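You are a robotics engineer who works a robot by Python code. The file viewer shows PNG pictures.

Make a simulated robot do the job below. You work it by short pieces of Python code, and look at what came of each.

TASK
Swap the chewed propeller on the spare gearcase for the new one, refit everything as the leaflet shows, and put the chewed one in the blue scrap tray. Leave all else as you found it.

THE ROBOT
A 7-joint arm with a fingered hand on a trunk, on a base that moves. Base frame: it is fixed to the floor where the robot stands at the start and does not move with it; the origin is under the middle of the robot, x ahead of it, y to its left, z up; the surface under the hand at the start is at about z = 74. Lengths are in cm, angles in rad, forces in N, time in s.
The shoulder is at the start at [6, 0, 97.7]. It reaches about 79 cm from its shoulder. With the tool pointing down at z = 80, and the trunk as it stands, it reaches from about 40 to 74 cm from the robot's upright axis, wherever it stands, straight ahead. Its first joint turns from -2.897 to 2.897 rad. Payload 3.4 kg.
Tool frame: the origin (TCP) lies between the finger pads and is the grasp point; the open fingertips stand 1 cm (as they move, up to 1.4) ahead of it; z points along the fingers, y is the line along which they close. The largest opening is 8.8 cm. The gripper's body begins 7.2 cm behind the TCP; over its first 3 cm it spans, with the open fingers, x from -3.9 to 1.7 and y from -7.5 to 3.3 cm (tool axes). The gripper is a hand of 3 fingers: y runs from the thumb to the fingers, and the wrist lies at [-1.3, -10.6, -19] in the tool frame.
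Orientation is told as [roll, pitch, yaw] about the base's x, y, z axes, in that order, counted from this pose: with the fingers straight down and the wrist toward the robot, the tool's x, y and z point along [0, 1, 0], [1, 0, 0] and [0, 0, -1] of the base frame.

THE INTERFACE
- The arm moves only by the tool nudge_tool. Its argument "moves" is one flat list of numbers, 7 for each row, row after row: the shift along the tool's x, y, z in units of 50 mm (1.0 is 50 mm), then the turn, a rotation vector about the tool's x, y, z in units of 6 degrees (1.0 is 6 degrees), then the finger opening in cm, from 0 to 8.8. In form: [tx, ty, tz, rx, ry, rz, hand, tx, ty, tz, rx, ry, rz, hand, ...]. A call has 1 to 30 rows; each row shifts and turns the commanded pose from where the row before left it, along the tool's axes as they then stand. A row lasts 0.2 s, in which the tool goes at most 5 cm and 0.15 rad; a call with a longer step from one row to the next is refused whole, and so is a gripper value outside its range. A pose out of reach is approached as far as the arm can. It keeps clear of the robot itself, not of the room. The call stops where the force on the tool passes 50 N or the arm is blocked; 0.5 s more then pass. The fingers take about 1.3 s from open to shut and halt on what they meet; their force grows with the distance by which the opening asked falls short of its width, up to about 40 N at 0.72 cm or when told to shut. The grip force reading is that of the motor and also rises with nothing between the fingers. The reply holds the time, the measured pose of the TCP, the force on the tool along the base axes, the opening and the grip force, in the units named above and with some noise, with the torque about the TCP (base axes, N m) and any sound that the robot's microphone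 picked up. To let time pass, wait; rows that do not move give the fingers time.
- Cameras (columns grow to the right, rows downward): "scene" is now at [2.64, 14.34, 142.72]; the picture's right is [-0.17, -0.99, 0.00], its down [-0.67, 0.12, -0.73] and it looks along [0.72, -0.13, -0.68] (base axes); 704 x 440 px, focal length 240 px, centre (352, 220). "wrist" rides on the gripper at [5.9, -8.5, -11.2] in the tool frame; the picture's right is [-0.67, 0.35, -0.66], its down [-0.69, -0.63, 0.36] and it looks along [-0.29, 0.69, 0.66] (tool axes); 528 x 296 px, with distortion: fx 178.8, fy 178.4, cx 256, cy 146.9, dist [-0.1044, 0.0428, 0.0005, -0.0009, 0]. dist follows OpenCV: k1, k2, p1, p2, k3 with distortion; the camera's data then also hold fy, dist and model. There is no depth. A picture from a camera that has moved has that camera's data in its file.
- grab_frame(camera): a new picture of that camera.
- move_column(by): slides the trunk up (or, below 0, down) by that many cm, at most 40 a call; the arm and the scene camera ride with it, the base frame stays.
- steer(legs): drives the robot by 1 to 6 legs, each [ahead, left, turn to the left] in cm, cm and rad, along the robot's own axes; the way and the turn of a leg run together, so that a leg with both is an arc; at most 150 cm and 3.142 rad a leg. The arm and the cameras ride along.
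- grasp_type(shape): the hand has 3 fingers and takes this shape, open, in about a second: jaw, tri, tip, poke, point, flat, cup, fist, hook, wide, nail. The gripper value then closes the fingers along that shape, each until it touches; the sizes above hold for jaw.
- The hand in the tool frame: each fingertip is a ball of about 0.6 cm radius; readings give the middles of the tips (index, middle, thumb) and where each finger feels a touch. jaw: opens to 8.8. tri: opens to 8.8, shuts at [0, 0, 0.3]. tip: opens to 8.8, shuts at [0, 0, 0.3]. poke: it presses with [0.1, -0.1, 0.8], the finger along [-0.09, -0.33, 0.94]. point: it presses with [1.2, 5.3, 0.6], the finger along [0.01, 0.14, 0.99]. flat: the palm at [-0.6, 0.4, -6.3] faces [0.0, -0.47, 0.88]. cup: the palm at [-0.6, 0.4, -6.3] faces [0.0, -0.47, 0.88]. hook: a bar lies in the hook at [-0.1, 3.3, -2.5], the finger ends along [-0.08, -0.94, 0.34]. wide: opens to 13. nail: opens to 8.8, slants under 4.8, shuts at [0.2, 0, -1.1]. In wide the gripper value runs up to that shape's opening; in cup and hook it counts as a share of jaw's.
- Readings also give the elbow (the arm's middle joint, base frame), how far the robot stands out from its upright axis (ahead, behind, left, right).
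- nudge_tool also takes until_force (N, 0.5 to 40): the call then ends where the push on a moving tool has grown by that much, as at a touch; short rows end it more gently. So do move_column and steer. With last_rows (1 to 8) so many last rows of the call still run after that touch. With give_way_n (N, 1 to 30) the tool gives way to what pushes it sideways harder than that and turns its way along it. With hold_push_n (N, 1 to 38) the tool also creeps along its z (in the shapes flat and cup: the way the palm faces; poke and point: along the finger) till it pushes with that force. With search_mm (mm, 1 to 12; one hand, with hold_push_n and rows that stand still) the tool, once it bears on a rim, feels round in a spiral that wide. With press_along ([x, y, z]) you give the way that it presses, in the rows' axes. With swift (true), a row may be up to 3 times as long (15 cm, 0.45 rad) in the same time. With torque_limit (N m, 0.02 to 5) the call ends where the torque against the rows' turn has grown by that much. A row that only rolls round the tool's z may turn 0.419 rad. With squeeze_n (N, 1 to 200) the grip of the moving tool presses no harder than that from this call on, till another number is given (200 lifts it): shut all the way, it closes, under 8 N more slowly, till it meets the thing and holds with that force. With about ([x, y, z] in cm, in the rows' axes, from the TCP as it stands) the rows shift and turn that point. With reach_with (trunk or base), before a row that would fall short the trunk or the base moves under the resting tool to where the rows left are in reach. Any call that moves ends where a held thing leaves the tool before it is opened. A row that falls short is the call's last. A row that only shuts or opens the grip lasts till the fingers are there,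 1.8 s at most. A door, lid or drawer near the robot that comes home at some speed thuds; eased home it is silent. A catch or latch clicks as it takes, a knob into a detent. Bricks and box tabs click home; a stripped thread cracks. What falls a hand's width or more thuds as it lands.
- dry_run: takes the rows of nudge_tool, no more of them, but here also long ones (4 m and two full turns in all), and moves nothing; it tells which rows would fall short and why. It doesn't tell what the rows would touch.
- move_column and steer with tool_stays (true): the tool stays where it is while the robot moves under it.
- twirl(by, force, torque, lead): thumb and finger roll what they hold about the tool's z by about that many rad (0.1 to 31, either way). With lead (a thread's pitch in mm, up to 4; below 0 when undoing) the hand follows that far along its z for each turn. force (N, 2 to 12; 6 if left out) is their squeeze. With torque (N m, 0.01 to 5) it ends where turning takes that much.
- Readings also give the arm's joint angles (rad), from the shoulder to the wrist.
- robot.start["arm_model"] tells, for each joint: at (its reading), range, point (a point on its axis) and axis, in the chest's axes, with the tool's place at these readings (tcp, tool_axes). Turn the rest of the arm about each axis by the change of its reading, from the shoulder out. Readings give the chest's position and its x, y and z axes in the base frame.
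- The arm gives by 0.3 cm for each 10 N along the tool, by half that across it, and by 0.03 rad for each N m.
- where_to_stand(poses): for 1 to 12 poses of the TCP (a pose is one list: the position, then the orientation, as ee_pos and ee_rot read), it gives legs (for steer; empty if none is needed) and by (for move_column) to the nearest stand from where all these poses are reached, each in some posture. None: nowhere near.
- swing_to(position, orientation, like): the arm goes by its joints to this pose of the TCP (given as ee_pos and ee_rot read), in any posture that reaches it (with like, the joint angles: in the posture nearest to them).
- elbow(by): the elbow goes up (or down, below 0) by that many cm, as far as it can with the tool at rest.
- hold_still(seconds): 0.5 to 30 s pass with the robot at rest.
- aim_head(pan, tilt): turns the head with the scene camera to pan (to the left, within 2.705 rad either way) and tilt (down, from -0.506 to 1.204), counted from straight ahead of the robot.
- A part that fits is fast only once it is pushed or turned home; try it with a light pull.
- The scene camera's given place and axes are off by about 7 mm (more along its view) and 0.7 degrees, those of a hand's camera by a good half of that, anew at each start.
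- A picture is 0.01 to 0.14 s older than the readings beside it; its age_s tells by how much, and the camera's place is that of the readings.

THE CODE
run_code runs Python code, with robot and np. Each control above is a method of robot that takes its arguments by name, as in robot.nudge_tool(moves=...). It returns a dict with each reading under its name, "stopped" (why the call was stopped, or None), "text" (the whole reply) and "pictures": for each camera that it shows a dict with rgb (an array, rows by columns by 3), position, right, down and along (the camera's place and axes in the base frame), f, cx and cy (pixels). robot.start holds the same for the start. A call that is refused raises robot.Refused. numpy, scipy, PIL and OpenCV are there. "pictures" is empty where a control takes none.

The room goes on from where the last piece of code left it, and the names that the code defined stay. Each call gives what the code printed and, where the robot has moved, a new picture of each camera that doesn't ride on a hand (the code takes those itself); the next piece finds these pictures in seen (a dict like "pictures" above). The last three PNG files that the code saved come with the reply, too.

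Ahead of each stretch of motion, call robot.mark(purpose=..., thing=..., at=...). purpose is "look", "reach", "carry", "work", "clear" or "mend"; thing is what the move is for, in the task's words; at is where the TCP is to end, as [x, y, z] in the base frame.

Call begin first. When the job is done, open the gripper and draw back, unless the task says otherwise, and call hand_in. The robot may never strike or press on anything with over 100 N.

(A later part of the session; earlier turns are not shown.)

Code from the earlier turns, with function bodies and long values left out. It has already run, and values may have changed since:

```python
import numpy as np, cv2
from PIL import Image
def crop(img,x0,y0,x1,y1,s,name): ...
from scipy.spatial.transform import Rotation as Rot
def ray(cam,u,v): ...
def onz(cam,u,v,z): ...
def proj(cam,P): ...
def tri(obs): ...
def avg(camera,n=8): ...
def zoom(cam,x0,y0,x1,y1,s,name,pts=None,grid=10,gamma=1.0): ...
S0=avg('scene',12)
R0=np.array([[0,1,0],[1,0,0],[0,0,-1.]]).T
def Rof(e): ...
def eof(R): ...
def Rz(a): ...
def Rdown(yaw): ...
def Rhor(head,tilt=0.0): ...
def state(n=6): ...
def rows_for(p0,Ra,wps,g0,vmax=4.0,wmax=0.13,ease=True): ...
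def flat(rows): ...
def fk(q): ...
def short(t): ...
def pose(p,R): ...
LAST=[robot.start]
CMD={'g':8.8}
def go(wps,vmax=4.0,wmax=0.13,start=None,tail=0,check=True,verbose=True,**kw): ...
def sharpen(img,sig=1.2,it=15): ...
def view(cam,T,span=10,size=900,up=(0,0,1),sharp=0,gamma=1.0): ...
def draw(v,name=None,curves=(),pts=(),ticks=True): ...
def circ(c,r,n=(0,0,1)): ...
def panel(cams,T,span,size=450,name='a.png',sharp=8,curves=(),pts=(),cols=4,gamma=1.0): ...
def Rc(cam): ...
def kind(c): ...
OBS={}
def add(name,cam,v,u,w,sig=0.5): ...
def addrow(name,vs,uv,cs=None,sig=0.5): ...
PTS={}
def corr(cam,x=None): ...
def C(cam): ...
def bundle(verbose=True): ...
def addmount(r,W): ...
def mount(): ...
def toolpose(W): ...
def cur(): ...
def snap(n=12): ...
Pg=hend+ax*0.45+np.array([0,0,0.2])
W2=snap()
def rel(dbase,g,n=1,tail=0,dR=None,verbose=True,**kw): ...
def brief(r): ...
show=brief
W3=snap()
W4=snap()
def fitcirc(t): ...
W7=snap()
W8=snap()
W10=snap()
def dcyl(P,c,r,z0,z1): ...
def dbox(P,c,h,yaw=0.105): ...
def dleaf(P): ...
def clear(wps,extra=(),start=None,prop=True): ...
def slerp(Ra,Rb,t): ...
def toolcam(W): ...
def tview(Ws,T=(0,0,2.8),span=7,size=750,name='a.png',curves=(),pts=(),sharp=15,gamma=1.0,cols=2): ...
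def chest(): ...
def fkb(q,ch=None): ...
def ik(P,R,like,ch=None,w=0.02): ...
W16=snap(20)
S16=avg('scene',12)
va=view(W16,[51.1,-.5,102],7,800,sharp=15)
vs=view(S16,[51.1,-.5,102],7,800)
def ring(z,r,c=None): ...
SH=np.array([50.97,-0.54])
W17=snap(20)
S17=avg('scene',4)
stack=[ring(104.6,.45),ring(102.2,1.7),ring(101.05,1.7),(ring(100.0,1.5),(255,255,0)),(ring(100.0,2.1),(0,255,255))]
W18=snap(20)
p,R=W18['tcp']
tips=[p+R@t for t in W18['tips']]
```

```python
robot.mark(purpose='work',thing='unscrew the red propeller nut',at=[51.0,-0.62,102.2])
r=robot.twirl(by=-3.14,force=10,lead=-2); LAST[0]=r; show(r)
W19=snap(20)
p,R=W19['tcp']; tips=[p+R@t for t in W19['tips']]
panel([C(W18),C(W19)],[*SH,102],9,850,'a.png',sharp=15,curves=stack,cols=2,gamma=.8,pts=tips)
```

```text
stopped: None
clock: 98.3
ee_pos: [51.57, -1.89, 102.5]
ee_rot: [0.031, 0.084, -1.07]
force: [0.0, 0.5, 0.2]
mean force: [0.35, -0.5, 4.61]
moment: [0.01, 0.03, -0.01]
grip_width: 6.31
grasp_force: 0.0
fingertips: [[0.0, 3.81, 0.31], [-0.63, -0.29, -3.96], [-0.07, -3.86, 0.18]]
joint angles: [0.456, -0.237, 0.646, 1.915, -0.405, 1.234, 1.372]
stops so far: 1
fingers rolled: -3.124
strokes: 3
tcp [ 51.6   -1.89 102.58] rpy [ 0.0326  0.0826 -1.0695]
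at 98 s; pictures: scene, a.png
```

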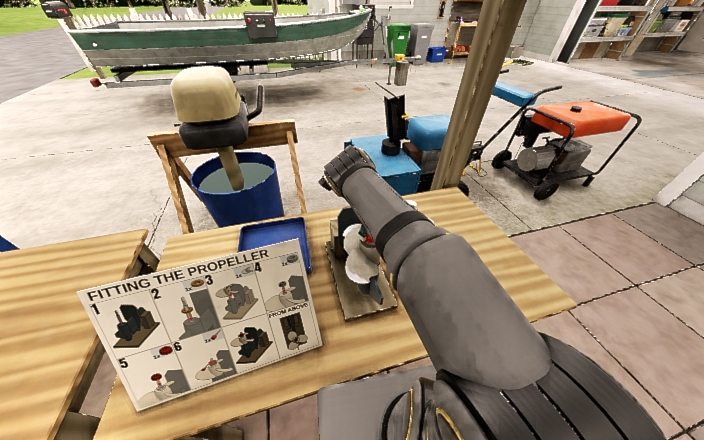

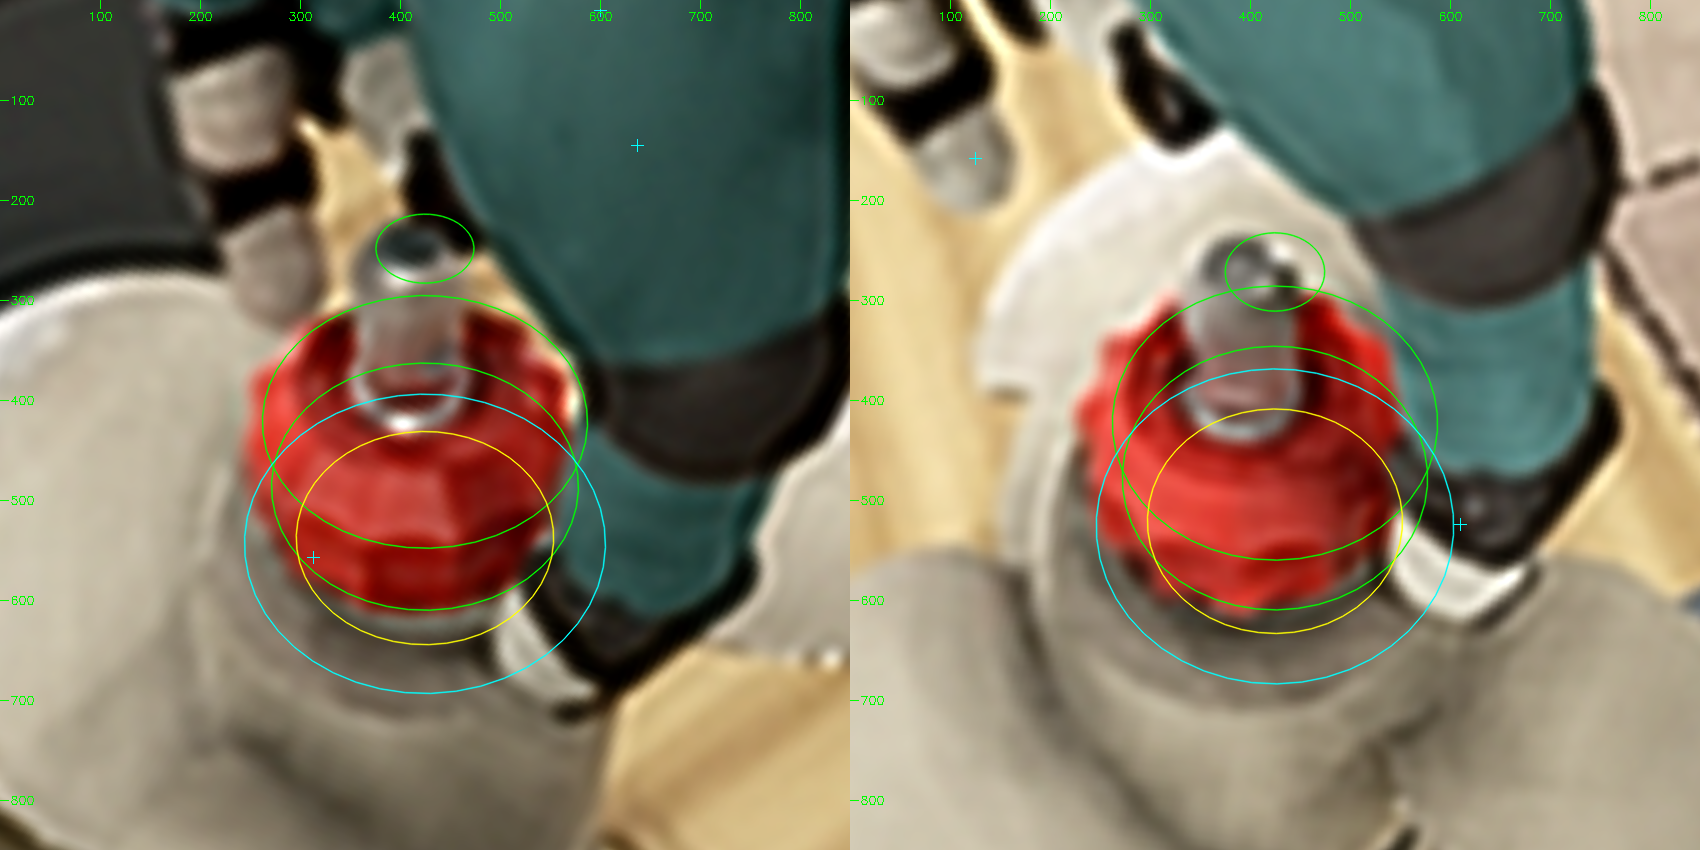

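```python
print(LAST[0]['text'])
S19=avg('scene',8)
a=S16['rgb'][195:335,315:425]; b=S19['rgb'][195:335,315:425]
Image.fromarray(cv2.resize(np.hstack([a,b]),None,fx=7,fy=7,interpolation=cv2.INTER_CUBIC)).save('a.png')
zoom(W19,0,0,528,296,2.5,'b.png',grid=20)
p,R=cur()
def yawrows(p,R,y0,ys,g,z=101.95):
    rows=rows_for(p,R,[([*SH,z],Rdown(y0),g)],g); y=y0
    for y1 in ys:
        n=int(np.ceil(abs(y1-y)/.4)); rows+=[[0,0,0,0,0,-(y1-y)/n/np.radians(6),g]]*n; y=y1
    return rows
for ys in ([-1.6],[-2.0],[-2.4],[1.2],[1.6],[2.0]):
    rows=yawrows(p,R,-1.07,ys,5); print(ys,len(rows),short(robot.dry_run(moves=flat(rows))['text']))
```

```text
clock: 98.3
ee_pos: [51.57, -1.89, 102.5]
ee_rot: [0.031, 0.084, -1.07]
force: [0.0, 0.5, 0.2]
mean force: [0.35, -0.5, 4.61]
moment: [0.01, 0.03, -0.01]
grip_width: 6.31
grasp_force: 0.0
shape: tip
fingertips: [[0.0, 3.81, 0.31], [-0.63, -0.29, -3.96], [-0.07, -3.86, 0.18]]
joint angles: [0.456, -0.237, 0.646, 1.915, -0.405, 1.234, 1.372]
elbow: [14.73, -0.32, 123.72]
trunk travel left (down, up): [-45.0, 14.0]
robot x, y, heading: [11.07, -3.7, -0.005]
stands out: [43.8, 26.5, 25.4, 25.4]
chest position: [10.91, -3.57, 97.57]
chest axes: [[1.0, 0.0, 0.0006], [0.0, 1.0, -0.0007], [-0.0006, 0.0007, 1.0]]
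head pan, tilt: [-0.173, 0.75]
stops so far: 1
fingers rolled: -3.124
strokes: 3
[-1.6] 3 every row is in reach
[-2.0] 4 every row is in reach
[-2.4] 5 every row is in reach
[1.2] 7 every row is in reach
[1.6] 8 every row is in reach
[2.0] 9 every row is in reach
at 98 s; pictures: scene, a.png, b.png
```

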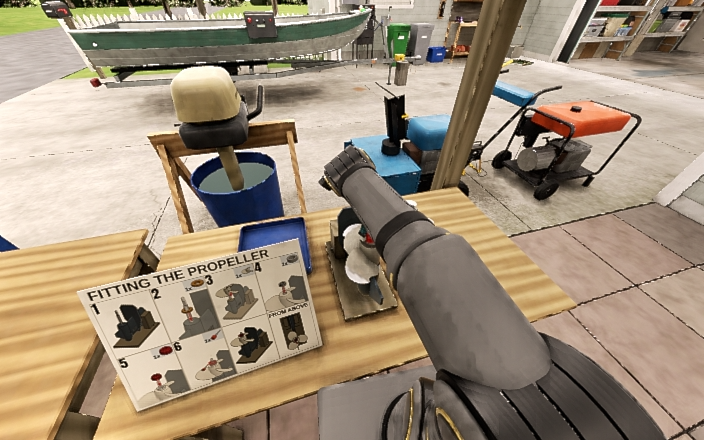

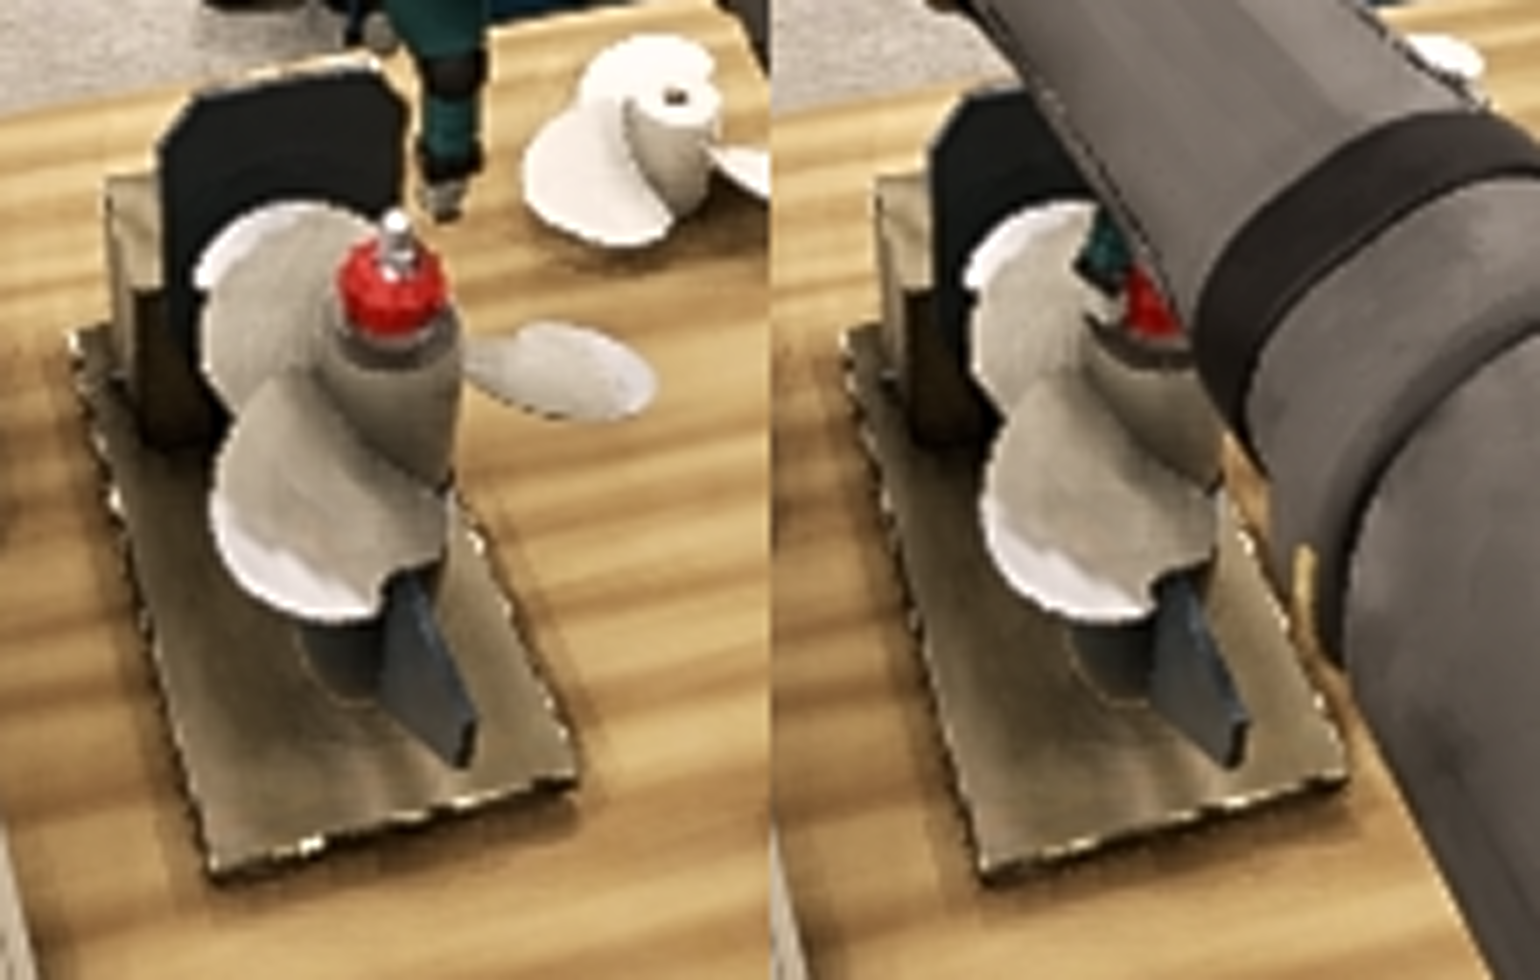

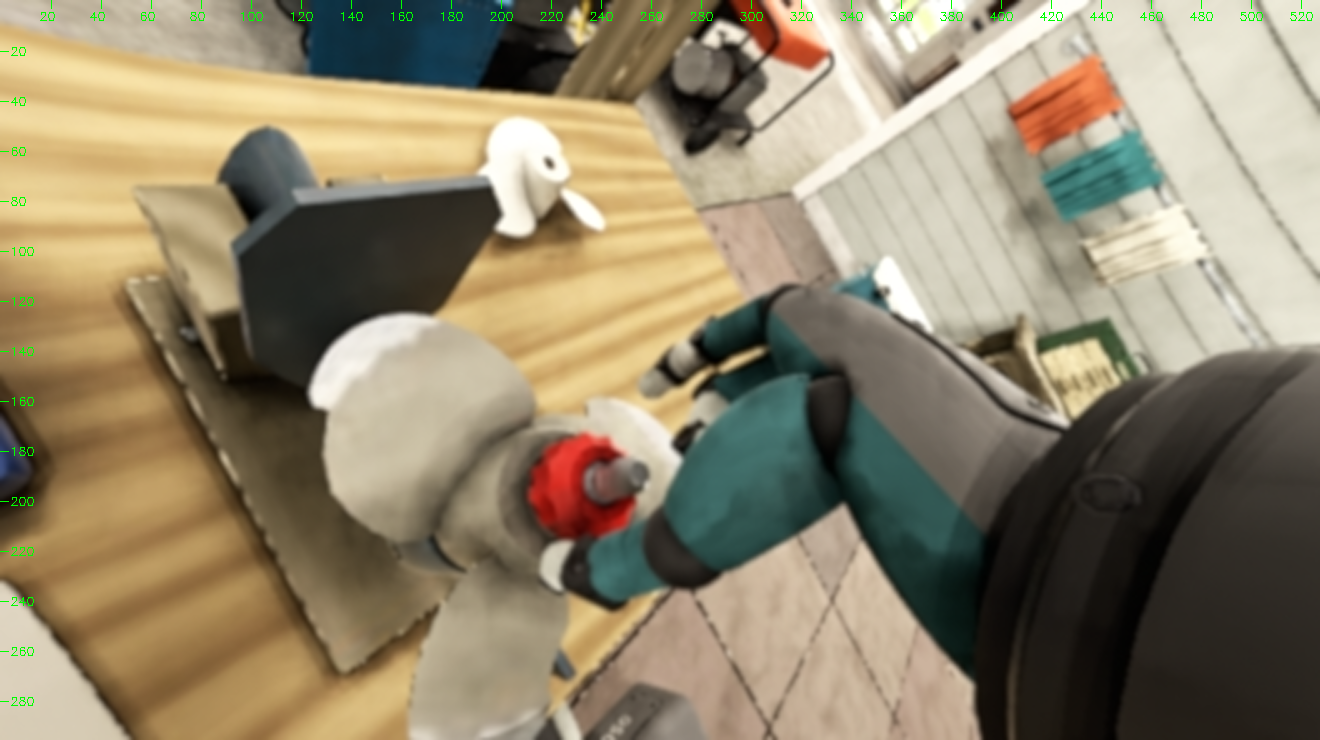

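```python
def addC(name,W,v,u,w,sig,D=None):
    o,d=ray(v,u,w); px=proj(C(W),o+20*d)[0]; add(name,W,W,px[0],px[1],sig)
addC('shafttop',W19,view(C(W19),[*SH,102],9,850),390,268,1.0)
addC('shafttop',W18,view(C(W18),[*SH,102],9,850),408,250,1.0)
add('newhole',W19,W19,218.7,64.5,.6)
add('baseL',W19,W19,137,268.5,1.0); add('baseL',W16,W16,102,220,1.0); add('baseL',S16,S16,344.5,319,.8); add('baseL',S0,S0,351.5,283,.8)
add('baseFL',W19,W19,49,111.5,1.0); add('baseFL',S16,S16,325.3,242,.8); add('baseFL',S0,S0,331.3,220.8,.8); add('baseFL',W16,W16,203,114,1.0)
add('baseR',S16,S16,397.3,305.5,.8); add('baseR',W16,W16,172,252,1.0)
bundle()
SH=PTS['shafttop'][:2].copy()
stack=[ring(104.6,.45),ring(102.2,1.7),ring(101.05,1.7),(ring(100.0,1.5),(255,255,0)),(ring(100.0,2.1),(0,255,255))]
panel([C(W16),C(W18),C(W19),C(W3)],[*SH,102],8,750,'a.png',sharp=15,curves=stack,cols=2,gamma=.8)
```

```text
w [ 0.1016 -0.3329  0.1827 -0.0084  0.0072  0.0021] [0.054  0.059  0.1821 0.0014 0.0013 0.0027]
s [ 0.1116 -0.2121  0.9823 -0.0074  0.0067  0.0007] [0.1799 0.1431 0.3218 0.002  0.0024 0.0033]
greenlabel [ 718.6  -236.46   64.59] [68.13 23.77  6.41] [0.1, 0.5, 0.1, 0.2]
greylabel [ 735.94 -305.58   63.12] [71.95 31.34  6.7 ] [0.1, 0.2, 0.2, 0.0]
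bluebin [ 774.26 -366.56   18.79] [87.13 43.03 12.73] [0.1, 0.1, 0.1, 0.2]
rust [ 550.36 -100.19   -1.05] [44.9   9.12 10.97] [0.1, 0.1, 0.0, 0.3]
yellow [178.87 -56.78  79.61] [6.93 2.72 2.12] [0.4, 0.3, 0.6, 0.5]
bluecorner [149.84 -63.18  52.35] [6.73 3.6  3.72] [0.2, 0.3, 0.3]
bluecorner2 [147.65 -29.61  51.79] [9.31 2.52 5.64] [0.3, 0.2, 0.2]
newhole [ 81.6  -25.64  80.48] [0.42 0.27 0.31] [0.1, 0.1, 0.4, 0.3, 0.3, 0.3, 0.4]
shafttop [ 51.16  -0.66 104.49] [0.09 0.08 0.08] [0.2, 0.4, 0.2, 0.1, 1.2, 0.3, 0.3, 0.7, 0.4, 1.4, 1.6]
hend [ 47.42  -1.04 103.51] [0.17 0.1  0.12] [0.2, 0.1, 0.2, 0.1]
block [ 40.9  -19.84  76.43] [0.27 0.21 0.64] [0.1, 0.3, 0.1]
baseR [46.09 -9.15 74.76] [0.35 0.28 0.71] [0.2, 0.6, 0.1, 0.3, 1.4]
plateL1 [62.8   5.62 98.04] [0.88 0.17 0.42] [0.5, 0.3, 0.3]
plateL2 [ 63.78   3.8  100.25] [0.82 0.19 0.37] [0.5, 1.0, 0.8]
tip10 [ 42.14  -4.31 104.36] [0.17 0.13 0.09] [0.1]
tip11 [ 42.08  -4.25 102.98] [0.16 0.13 0.1 ] [0.1]
tip12 [ 41.35   1.07 103.88] [0.21 0.13 0.15] [0.4, 0.4]
bcN [ 38.69 -18.1   76.3 ] [0.33 0.26 1.  ] [0.3, 1.2, 0.3]
bcL [ 42.88 -17.72  75.91] [0.51 0.26 1.04] [0.5, 0.9, 0.5]
bcR [ 38.8  -21.79  77.12] [0.46 0.58 1.37] [0.6, 0.9, 0.4]
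baseL [44.57  6.59 75.06] [0.18 0.19 0.44] [0.1, 0.8, 1.0, 0.2]
baseFL [75.73  9.53 73.9 ] [1.17 0.23 1.36] [1.1, 0.5, 0.2, 20.5]
at 98 s; pictures: a.png
```

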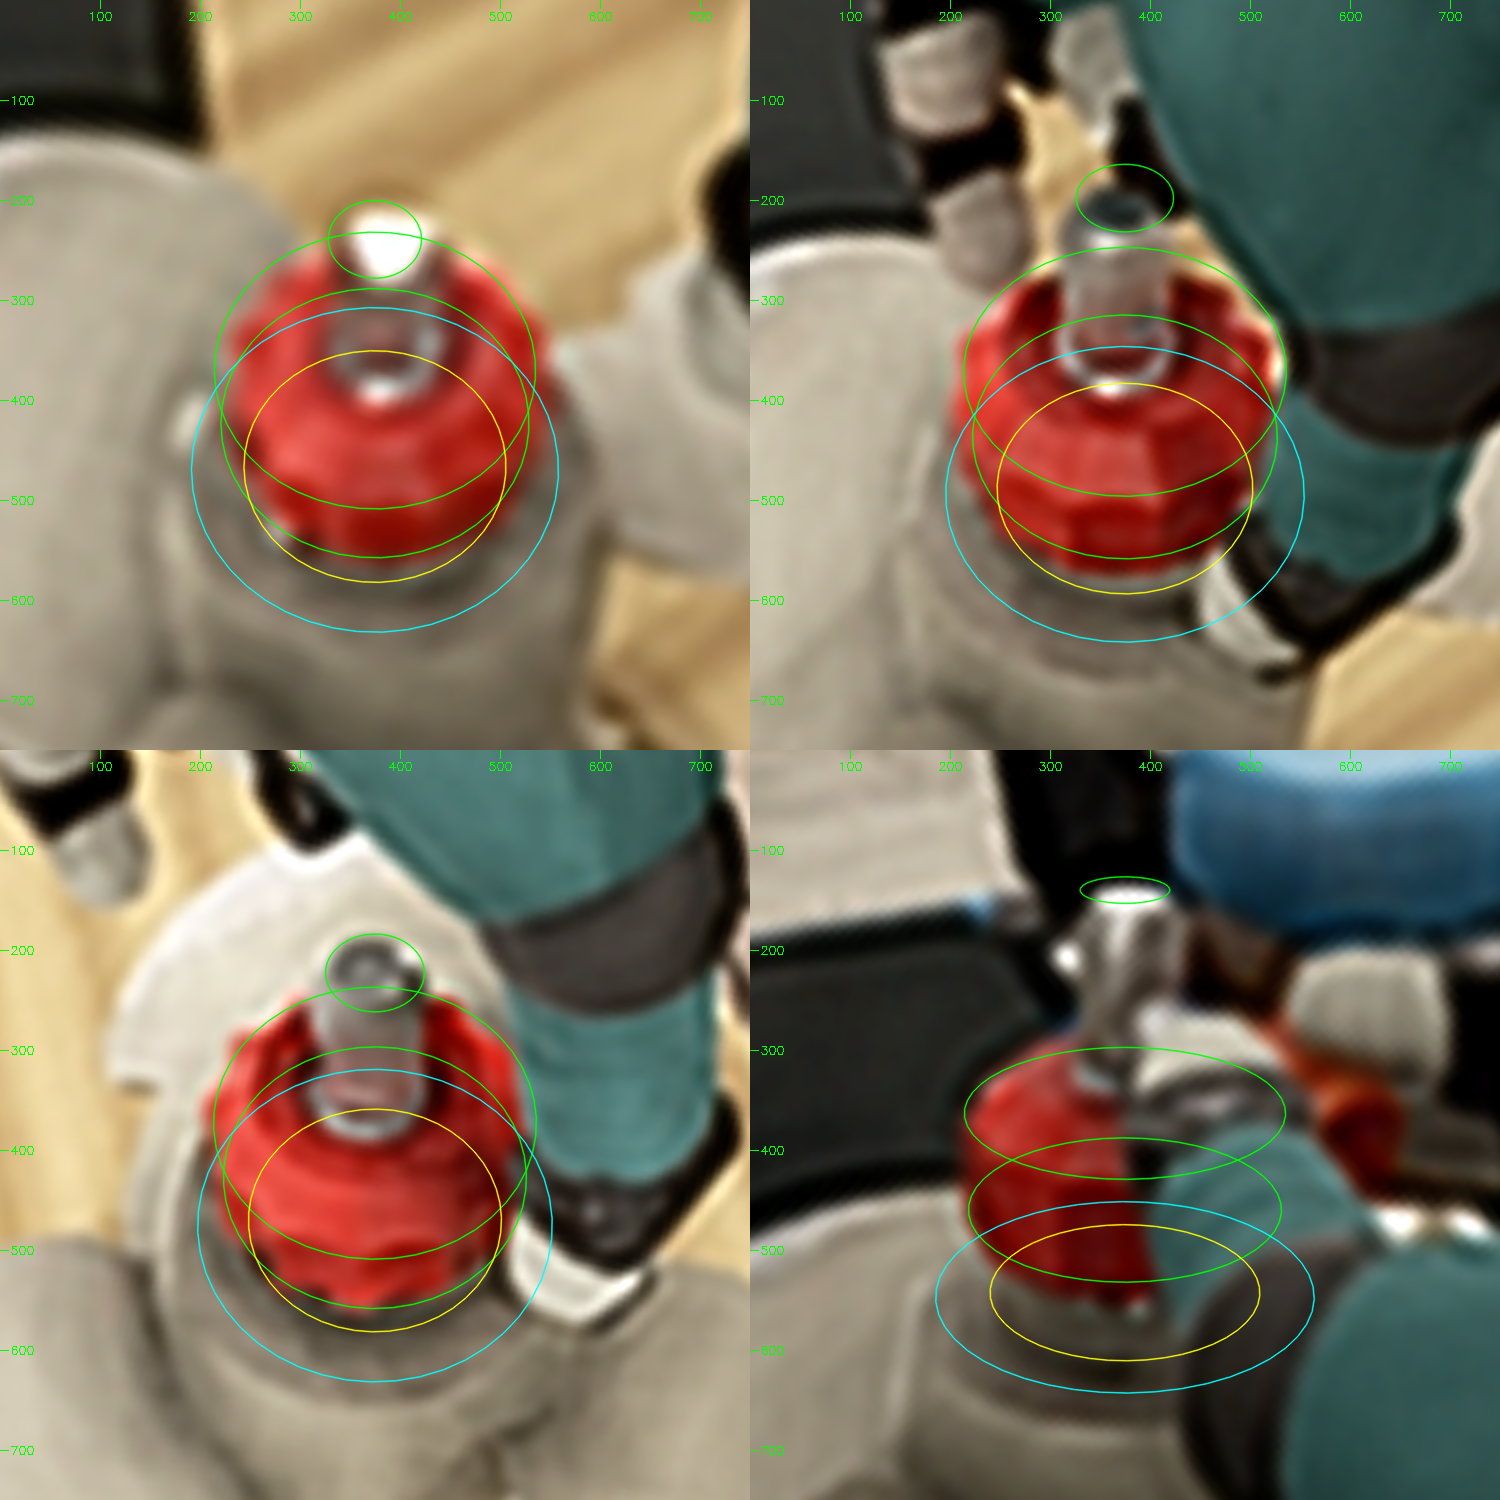

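```python
OBS['baseFL']=OBS['baseFL'][:3]
SH=np.array([51.15,-0.62])
def both():
    r=LAST[0]; p,R=cur(); p2,R2=np.array(r['ee_pos']),Rof(r['ee_rot'])
    return (p+p2)/2,slerp(R,R2,.5)
robot.mark(purpose='mend',thing='re-centre on the red propeller nut',at=[51.15,-0.62,101.85])
r=go([([51.3,-1.1,105.5],Rdown(-1.3),6.5)],start=both(),vmax=2,verbose=False)
r=robot.grasp_type(shape='jaw'); LAST[0]=r; CMD['g']=8.8; print(r['stopped'],r['ee_pos'],r['force'])
r=go([([*SH,103.8],Rdown(-1.55),6.0),([*SH,101.85],Rdown(-1.57),5.0)],start=both(),vmax=1.2,until_force=5)
W20=snap(20)
p,R=W20['tcp']; tips=[p+R@t for t in W20['tips']]
stack=[ring(104.5,.4),ring(102.05,1.7),ring(100.9,1.7),(ring(99.85,1.5),(255,255,0)),(ring(99.85,2.1),(0,255,255))]
panel([C(W20)],[*SH,102],10,850,'a.png',sharp=15,curves=stack,gamma=.8,pts=tips)
```

```text
None [51.21, -1.24, 105.46] [-0.1, -0.2, 0.4]
stopped: None
clock: 102.6
ee_pos: [51.42, -0.45, 101.8]
ee_rot: [0.0, -0.003, -1.572]
force: [0.1, -0.7, -1.1]
moment: [-0.01, -0.01, -0.03]
grip_width: 4.61
grasp_force: 0.0
fingertips: [[0.57, 2.73, 0.37], [-0.88, 2.91, 0.26], [0.0, -2.92, 0.28]]
joint angles: [0.421, 0.077, 0.852, 1.716, -0.637, 1.672, 2.042]
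stops so far: 1
tcp [ 51.29  -0.46 101.84] rpy [-0.0028 -0.0026 -1.5734]
at 103 s; pictures: scene, a.png
```

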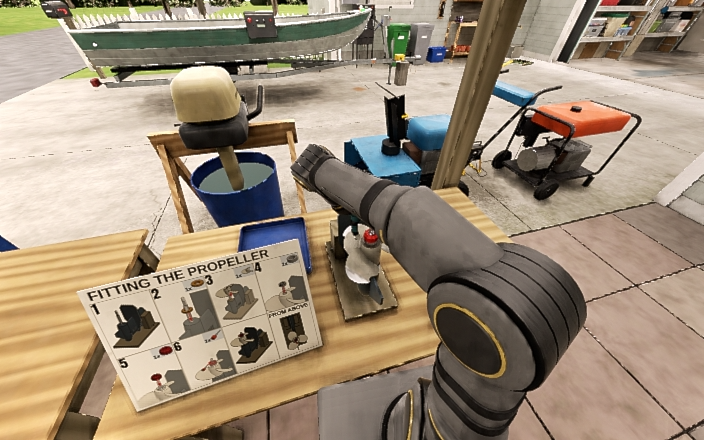

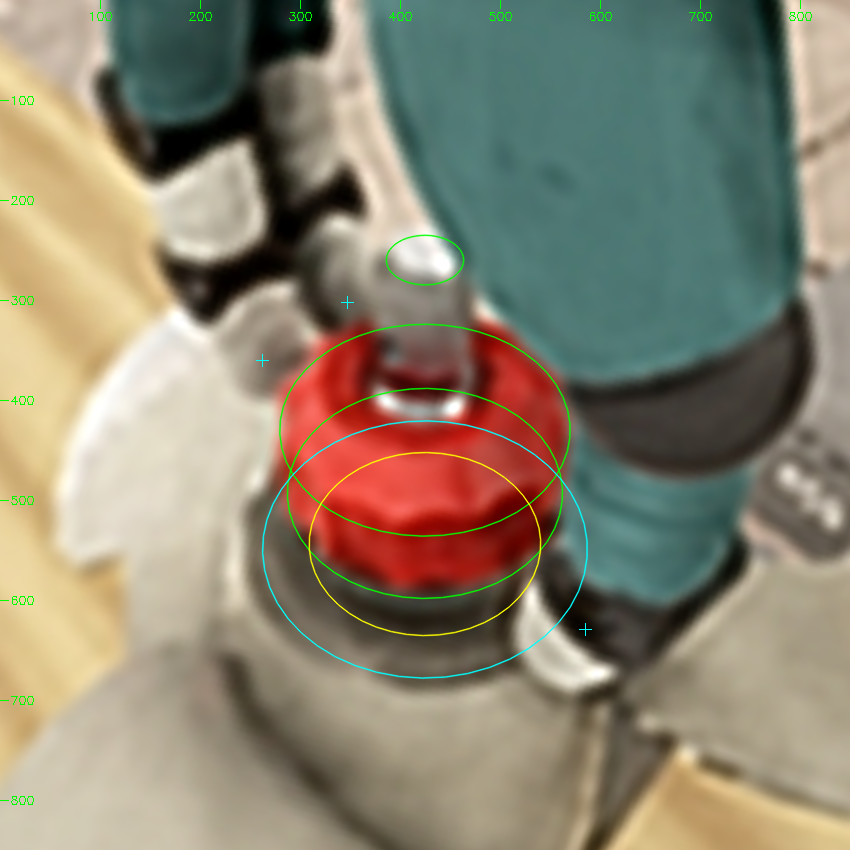

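```python
robot.mark(purpose='work',thing='unscrew the red propeller nut',at=[51.15,-0.62,102.0])
p,R=cur(); d=R.T@np.array([-0.17,-0.16,0.1])/5
rows=[list(d)+[0,0,0,4.0],[0]*6+[0],[0]*7,[0]*7]
r=robot.nudge_tool(moves=flat(rows),squeeze_n=18); LAST[0]=r; CMD['g']=0; show(r); print(fitcirc(r['fingertips']))
def turnrows(ang,g,step=0.27):
    n=int(np.ceil(abs(ang)/step))+1; w=np.ones(n); w[0]=w[-1]=.5; w*=ang/w.sum()
    return [[0,0,0,0,0,-x/np.radians(6),g] for x in w]      # ang: about the upright, anticlockwise from above
if np.linalg.norm(r['force'])<6:
    r=robot.nudge_tool(moves=flat(turnrows(3.1,0,.22)+[[0]*7]*2),torque_limit=0.7); LAST[0]=r; show(r); print(fitcirc(r['fingertips']))
W21=snap(20)
p,R=W21['tcp']; tips=[p+R@t for t in W21['tips']]
panel([C(W20),C(W21)],[*SH,102],10,850,'a.png',sharp=15,curves=stack,gamma=.8)
```

```text
stopped: None
clock: 104.6
ee_pos: [51.32, -0.66, 101.9]
ee_rot: [0.0, -0.005, -1.57]
force: [1.8, -1.0, 0.6]
mean force: [1.07, -1.03, 0.03]
moment: [0.0, 0.01, 0.0]
grip_width: 2.52
grasp_force: 15.0
fingertips: [[0.5, 2.01, 0.44], [-1.02, 1.79, 0.2], [0.12, -2.01, 0.16]]
touch: [[0.34, 1.62, 0.46], [-0.87, 1.42, 0.3], [0.01, -1.54, 0.2]]
joint angles: [0.428, 0.061, 0.848, 1.724, -0.63, 1.665, 2.03]
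stops so far: 1
(array([0.01090794, 0.02827238]), np.float64(2.0411896985128735))
stopped: None
clock: 108.4
ee_pos: [50.95, -0.72, 101.98]
ee_rot: [-0.006, -0.005, 1.529]
force: [-7.1, -1.0, 0.9]
mean force: [-6.56, -1.06, 1.12]
moment: [-0.01, -0.01, -0.07]
grip_width: 2.33
grasp_force: 17.6
fingertips: [[0.55, 1.73, 0.26], [-0.88, 1.82, 0.25], [0.12, -2.01, 0.16]]
touch: [[0.51, 1.41, 0.29], [-0.81, 1.4, 0.22], [-0.03, -1.58, 0.24]]
joint angles: [-0.442, 0.052, -0.686, 1.726, 0.67, 1.534, -1.855]
stops so far: 1
(array([-0.28106657, -0.06916882]), np.float64(1.9818375498025869))
tcp [ 50.84  -0.58 102.03] rpy [-0.0066 -0.006   1.5269]
at 108 s; pictures: scene, a.png
```

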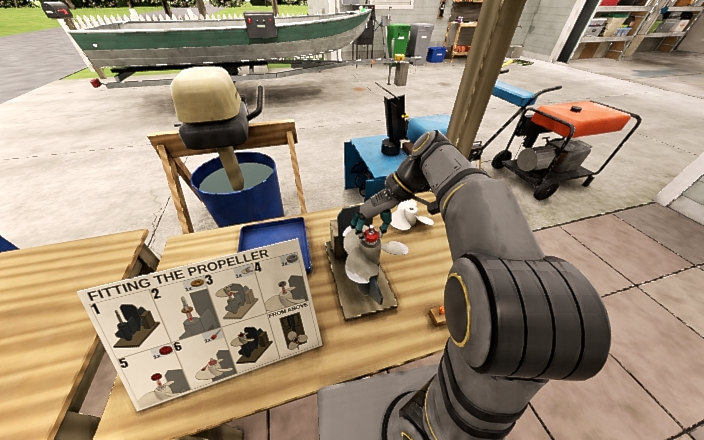

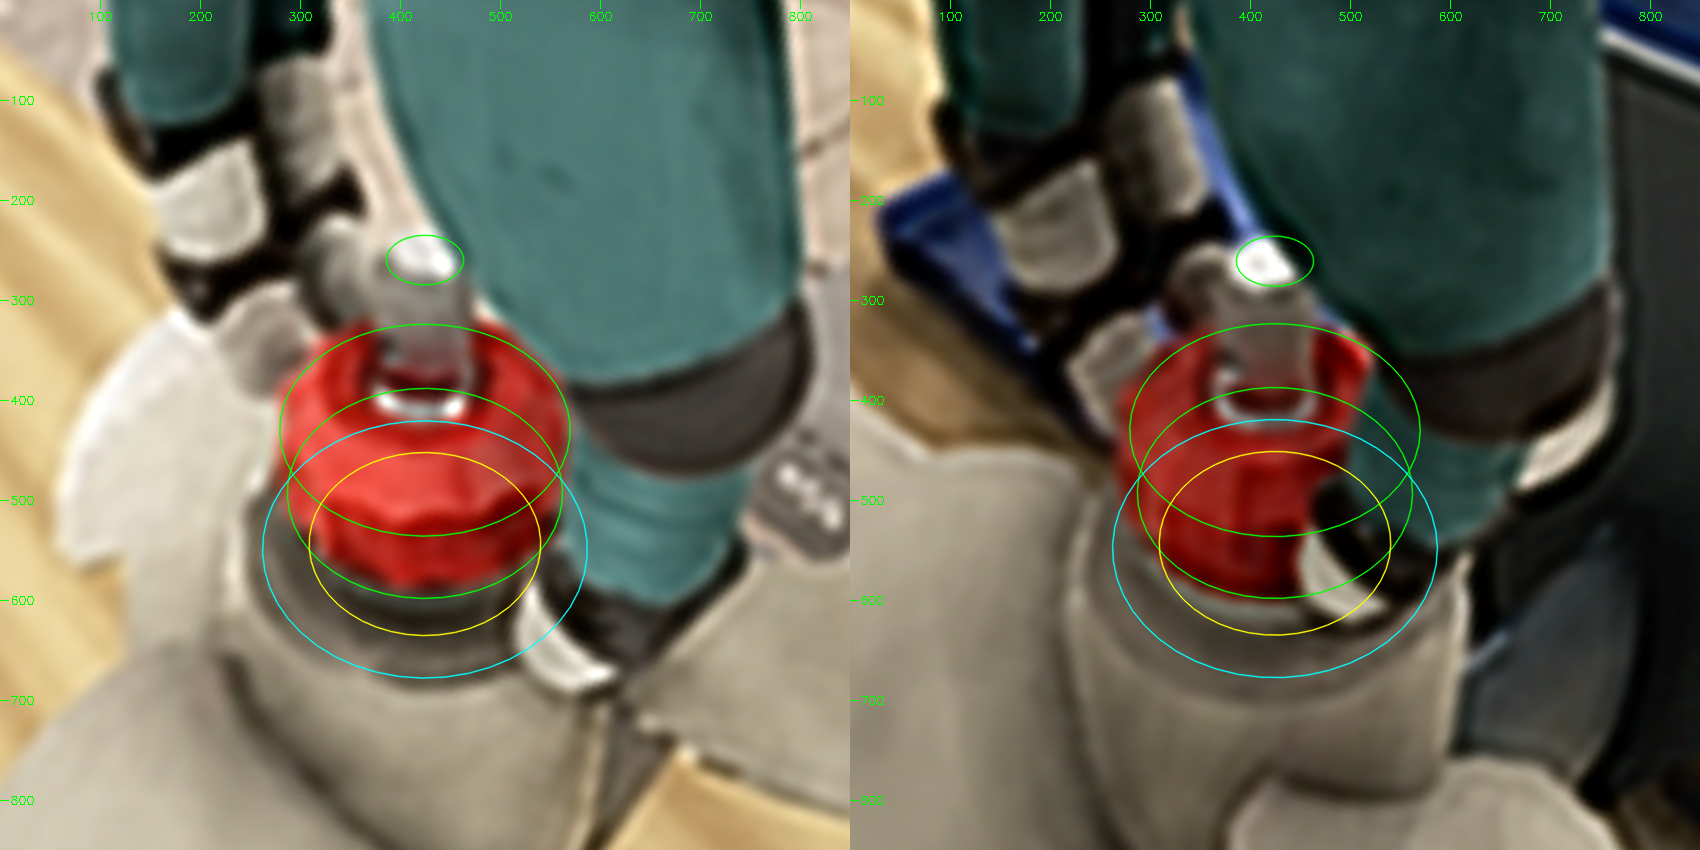

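```python
def short_r(r): print(r['stopped'],'t',r['clock'],'pos',r['ee_pos'],'yaw',r['ee_rot'][2],'F',r.get('mean force',r['force']),'M',r['moment'],'w',r['grip_width'],r['grasp_force'],'heard',r.get('heard'))
def stroke(ang,dz,tl=0.6,op=4.7,back=None,step=.27):
    back=-ang if back is None else back
    rows=[[0]*6+[op]]+[[0,0,-dz/5,0,0,0,op]]+turnrows(back,op,.39)+[[0]*6+[0]]
    r=robot.nudge_tool(moves=flat(rows),squeeze_n=16); LAST[0]=r
    if r['stopped']: short_r(r); return r
    r=robot.nudge_tool(moves=flat(turnrows(ang,0,step)+[[0]*7]*2),torque_limit=tl); LAST[0]=r; CMD['g']=0; short_r(r); return r
for i in range(2):
    r=stroke(3.1,0.08)
    if r['stopped']: break
W22=snap(20)
panel([C(W21),C(W22)],[*SH,102],8,850,'a.png',sharp=15,curves=stack,gamma=.7)
```

```text
None t 117.0 pos [51.24, -0.85, 102.02] yaw 1.526 F [1.25, -3.42, 2.63] M [-0.08, 0.02, -0.06] w 2.39 16.1 heard None
None t 125.8 pos [51.26, -0.65, 102.15] yaw 1.527 F [0.63, -2.66, 3.12] M [-0.08, -0.01, -0.04] w 2.44 16.3 heard None
tcp [ 51.21  -0.63 102.16] rpy [-0.0041 -0.0048  1.5256]
at 126 s; pictures: scene, a.png
```

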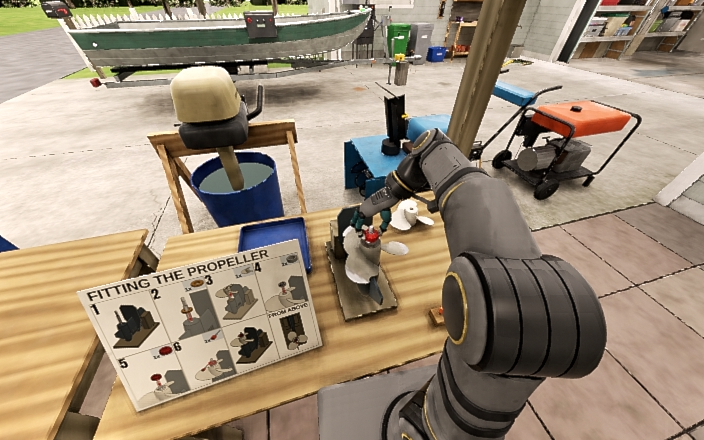

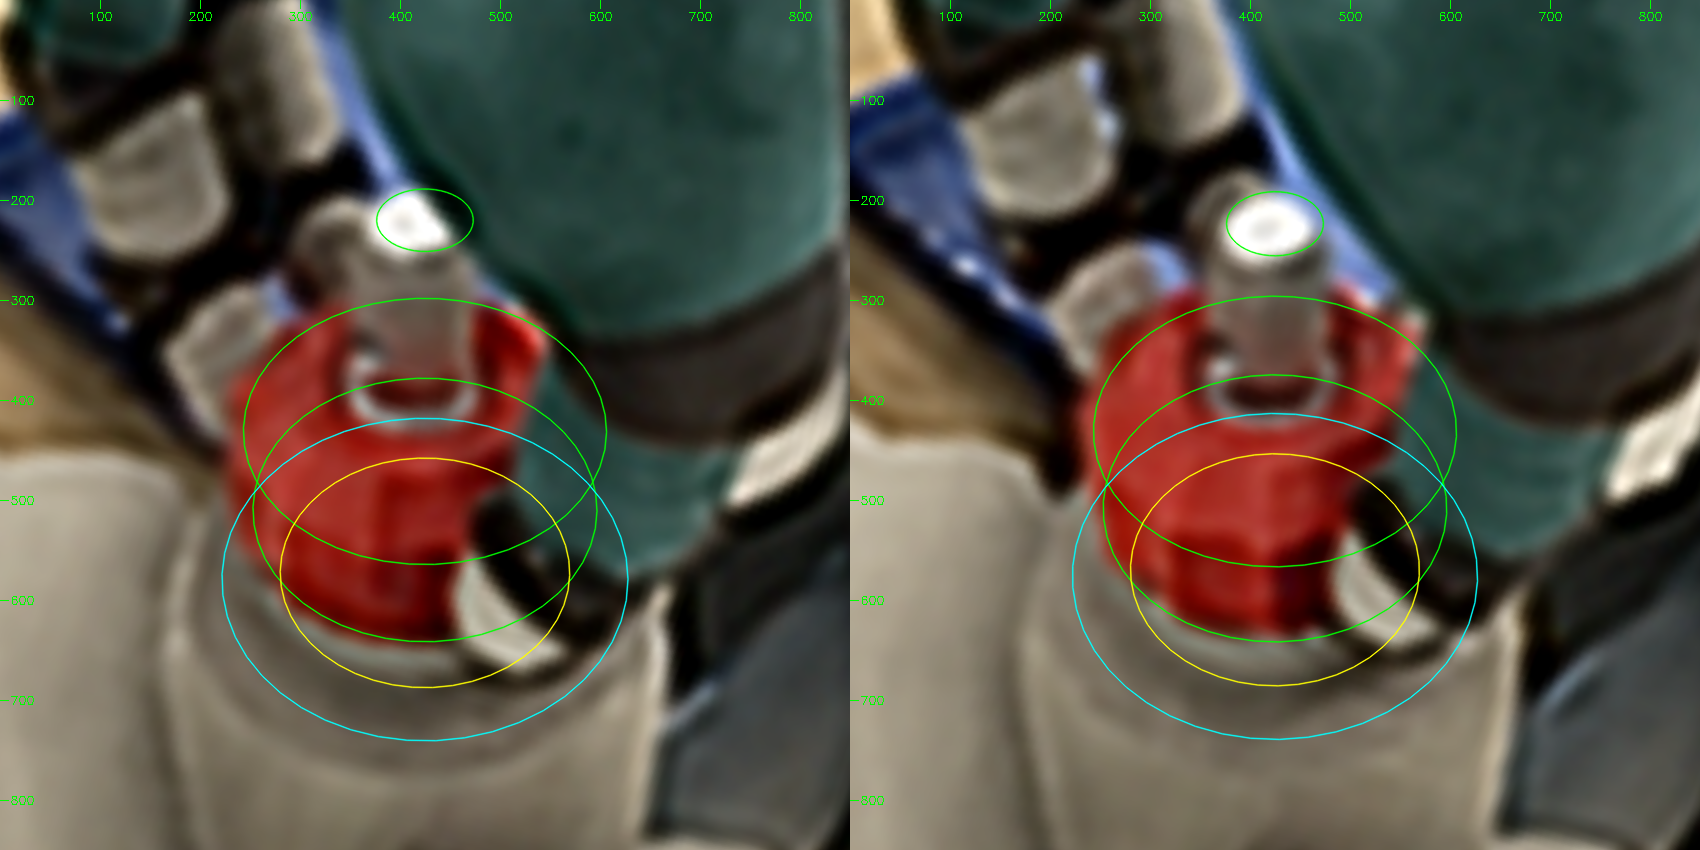

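```python
NTURN=[3.12+3.1*3]
def ustroke(ang=3.1,lift=0.2,rise=0.09,first=False):
    op=4.7; dz=rise if first else rise-lift
    rows=[[0]*6+[op]]+[[0,0,-dz/5,0,0,0,op]]+turnrows(-ang,op,.39)+[[0]*6+[0]]
    r=robot.nudge_tool(moves=flat(rows),squeeze_n=16); LAST[0]=r
    if r['stopped']: short_r(r); return r
    t=turnrows(ang,0,.27)
    r=robot.nudge_tool(moves=flat(t+[[0,0,-lift/5,0,0,0,0]]+[[0]*7]*3),torque_limit=.6); LAST[0]=r; CMD['g']=0; short_r(r); NTURN[0]+=ang; return r
for i in range(4):
    r=ustroke(first=(i==0),lift=0.22)
    if r['stopped'] or r['mean force'][2]>-1.0 or r.get('heard'): break
W23=snap(20)
panel([C(W22),C(W23)],[*SH,102],8,850,'a.png',sharp=15,curves=stack,gamma=.7)
print(NTURN[0]/6.283)
```

```text
None t 135.7 pos [51.23, -0.7, 102.25] yaw 1.532 F [1.8, -4.45, -3.71] M [-0.03, 0.01, 0.04] w 2.45 16.1 heard None
None t 145.5 pos [51.3, -0.74, 102.41] yaw 1.523 F [2.37, -1.69, -0.96] M [0.02, 0.02, -0.06] w 2.2 15.9 heard None
tcp [ 51.25  -0.63 102.39] rpy [-0.0011 -0.0067  1.5225]
2.9635524431004296
at 146 s; pictures: scene, a.png
```

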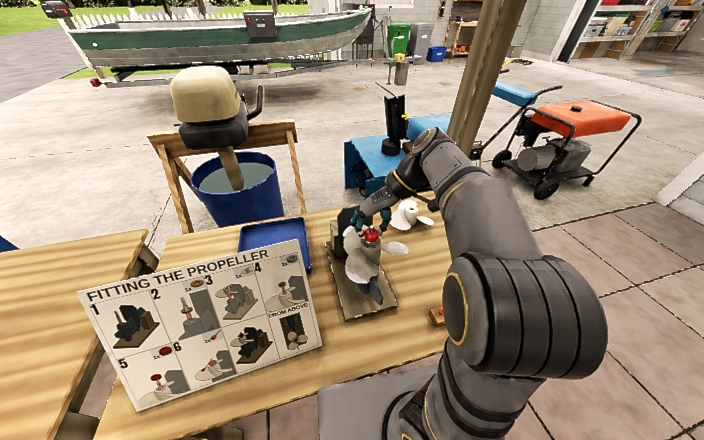

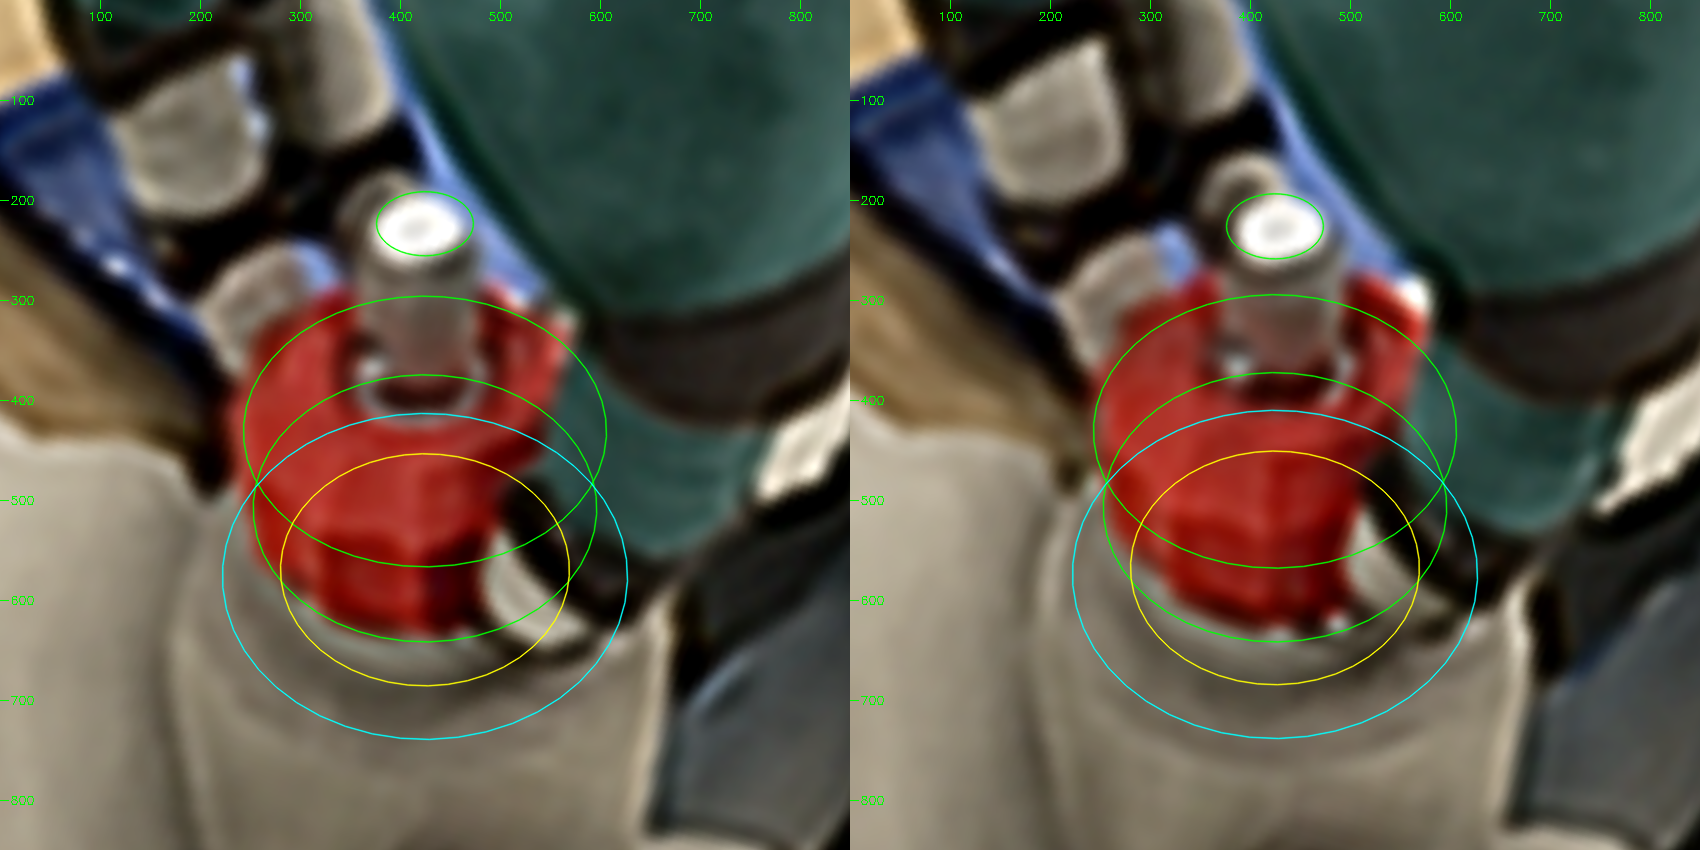

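```python
rows=[[0.05/5,-0.02/5,-0.12/5,0,0,0,0]]+[[0,0,-0.15/5,0,0,0,0]]*3+[[0]*7]*2
r=robot.nudge_tool(moves=flat(rows),until_force=5); LAST[0]=r; show(r)
W24=snap(20)
panel([C(W23),C(W24)],[*SH,102],8,850,'a.png',sharp=15,curves=stack,gamma=.7)
```

```text
stopped: stopped in row 4: the force on the tool changed by as much as was asked; the commanded pose now lies on the row's line, as far along as the tool got
clock: 146.9
ee_pos: [51.28, -0.75, 102.43]
ee_rot: [0.003, -0.007, 1.523]
force: [2.9, 0.5, -1.8]
moment: [0.01, -0.02, 0.0]
grip_width: 2.16
grasp_force: 16.0
fingertips: [[0.55, 1.78, 0.36], [-0.93, 1.67, 0.22], [-0.16, -1.87, 0.28]]
touch: [[0.39, 1.46, 0.43], [-0.82, 1.45, 0.35], [-0.04, -1.49, 0.32]]
joint angles: [-0.469, 0.058, -0.717, 1.707, 0.675, 1.553, -1.841]
stops so far: 1
stopped in row 4: the force on the tool changed by as much as was asked; the commanded pose now lies on the row's line, as far along as the tool got
tcp [ 51.24  -0.64 102.41] rpy [ 0.0002 -0.0066  1.5218]
at 147 s; pictures: scene, a.png
```

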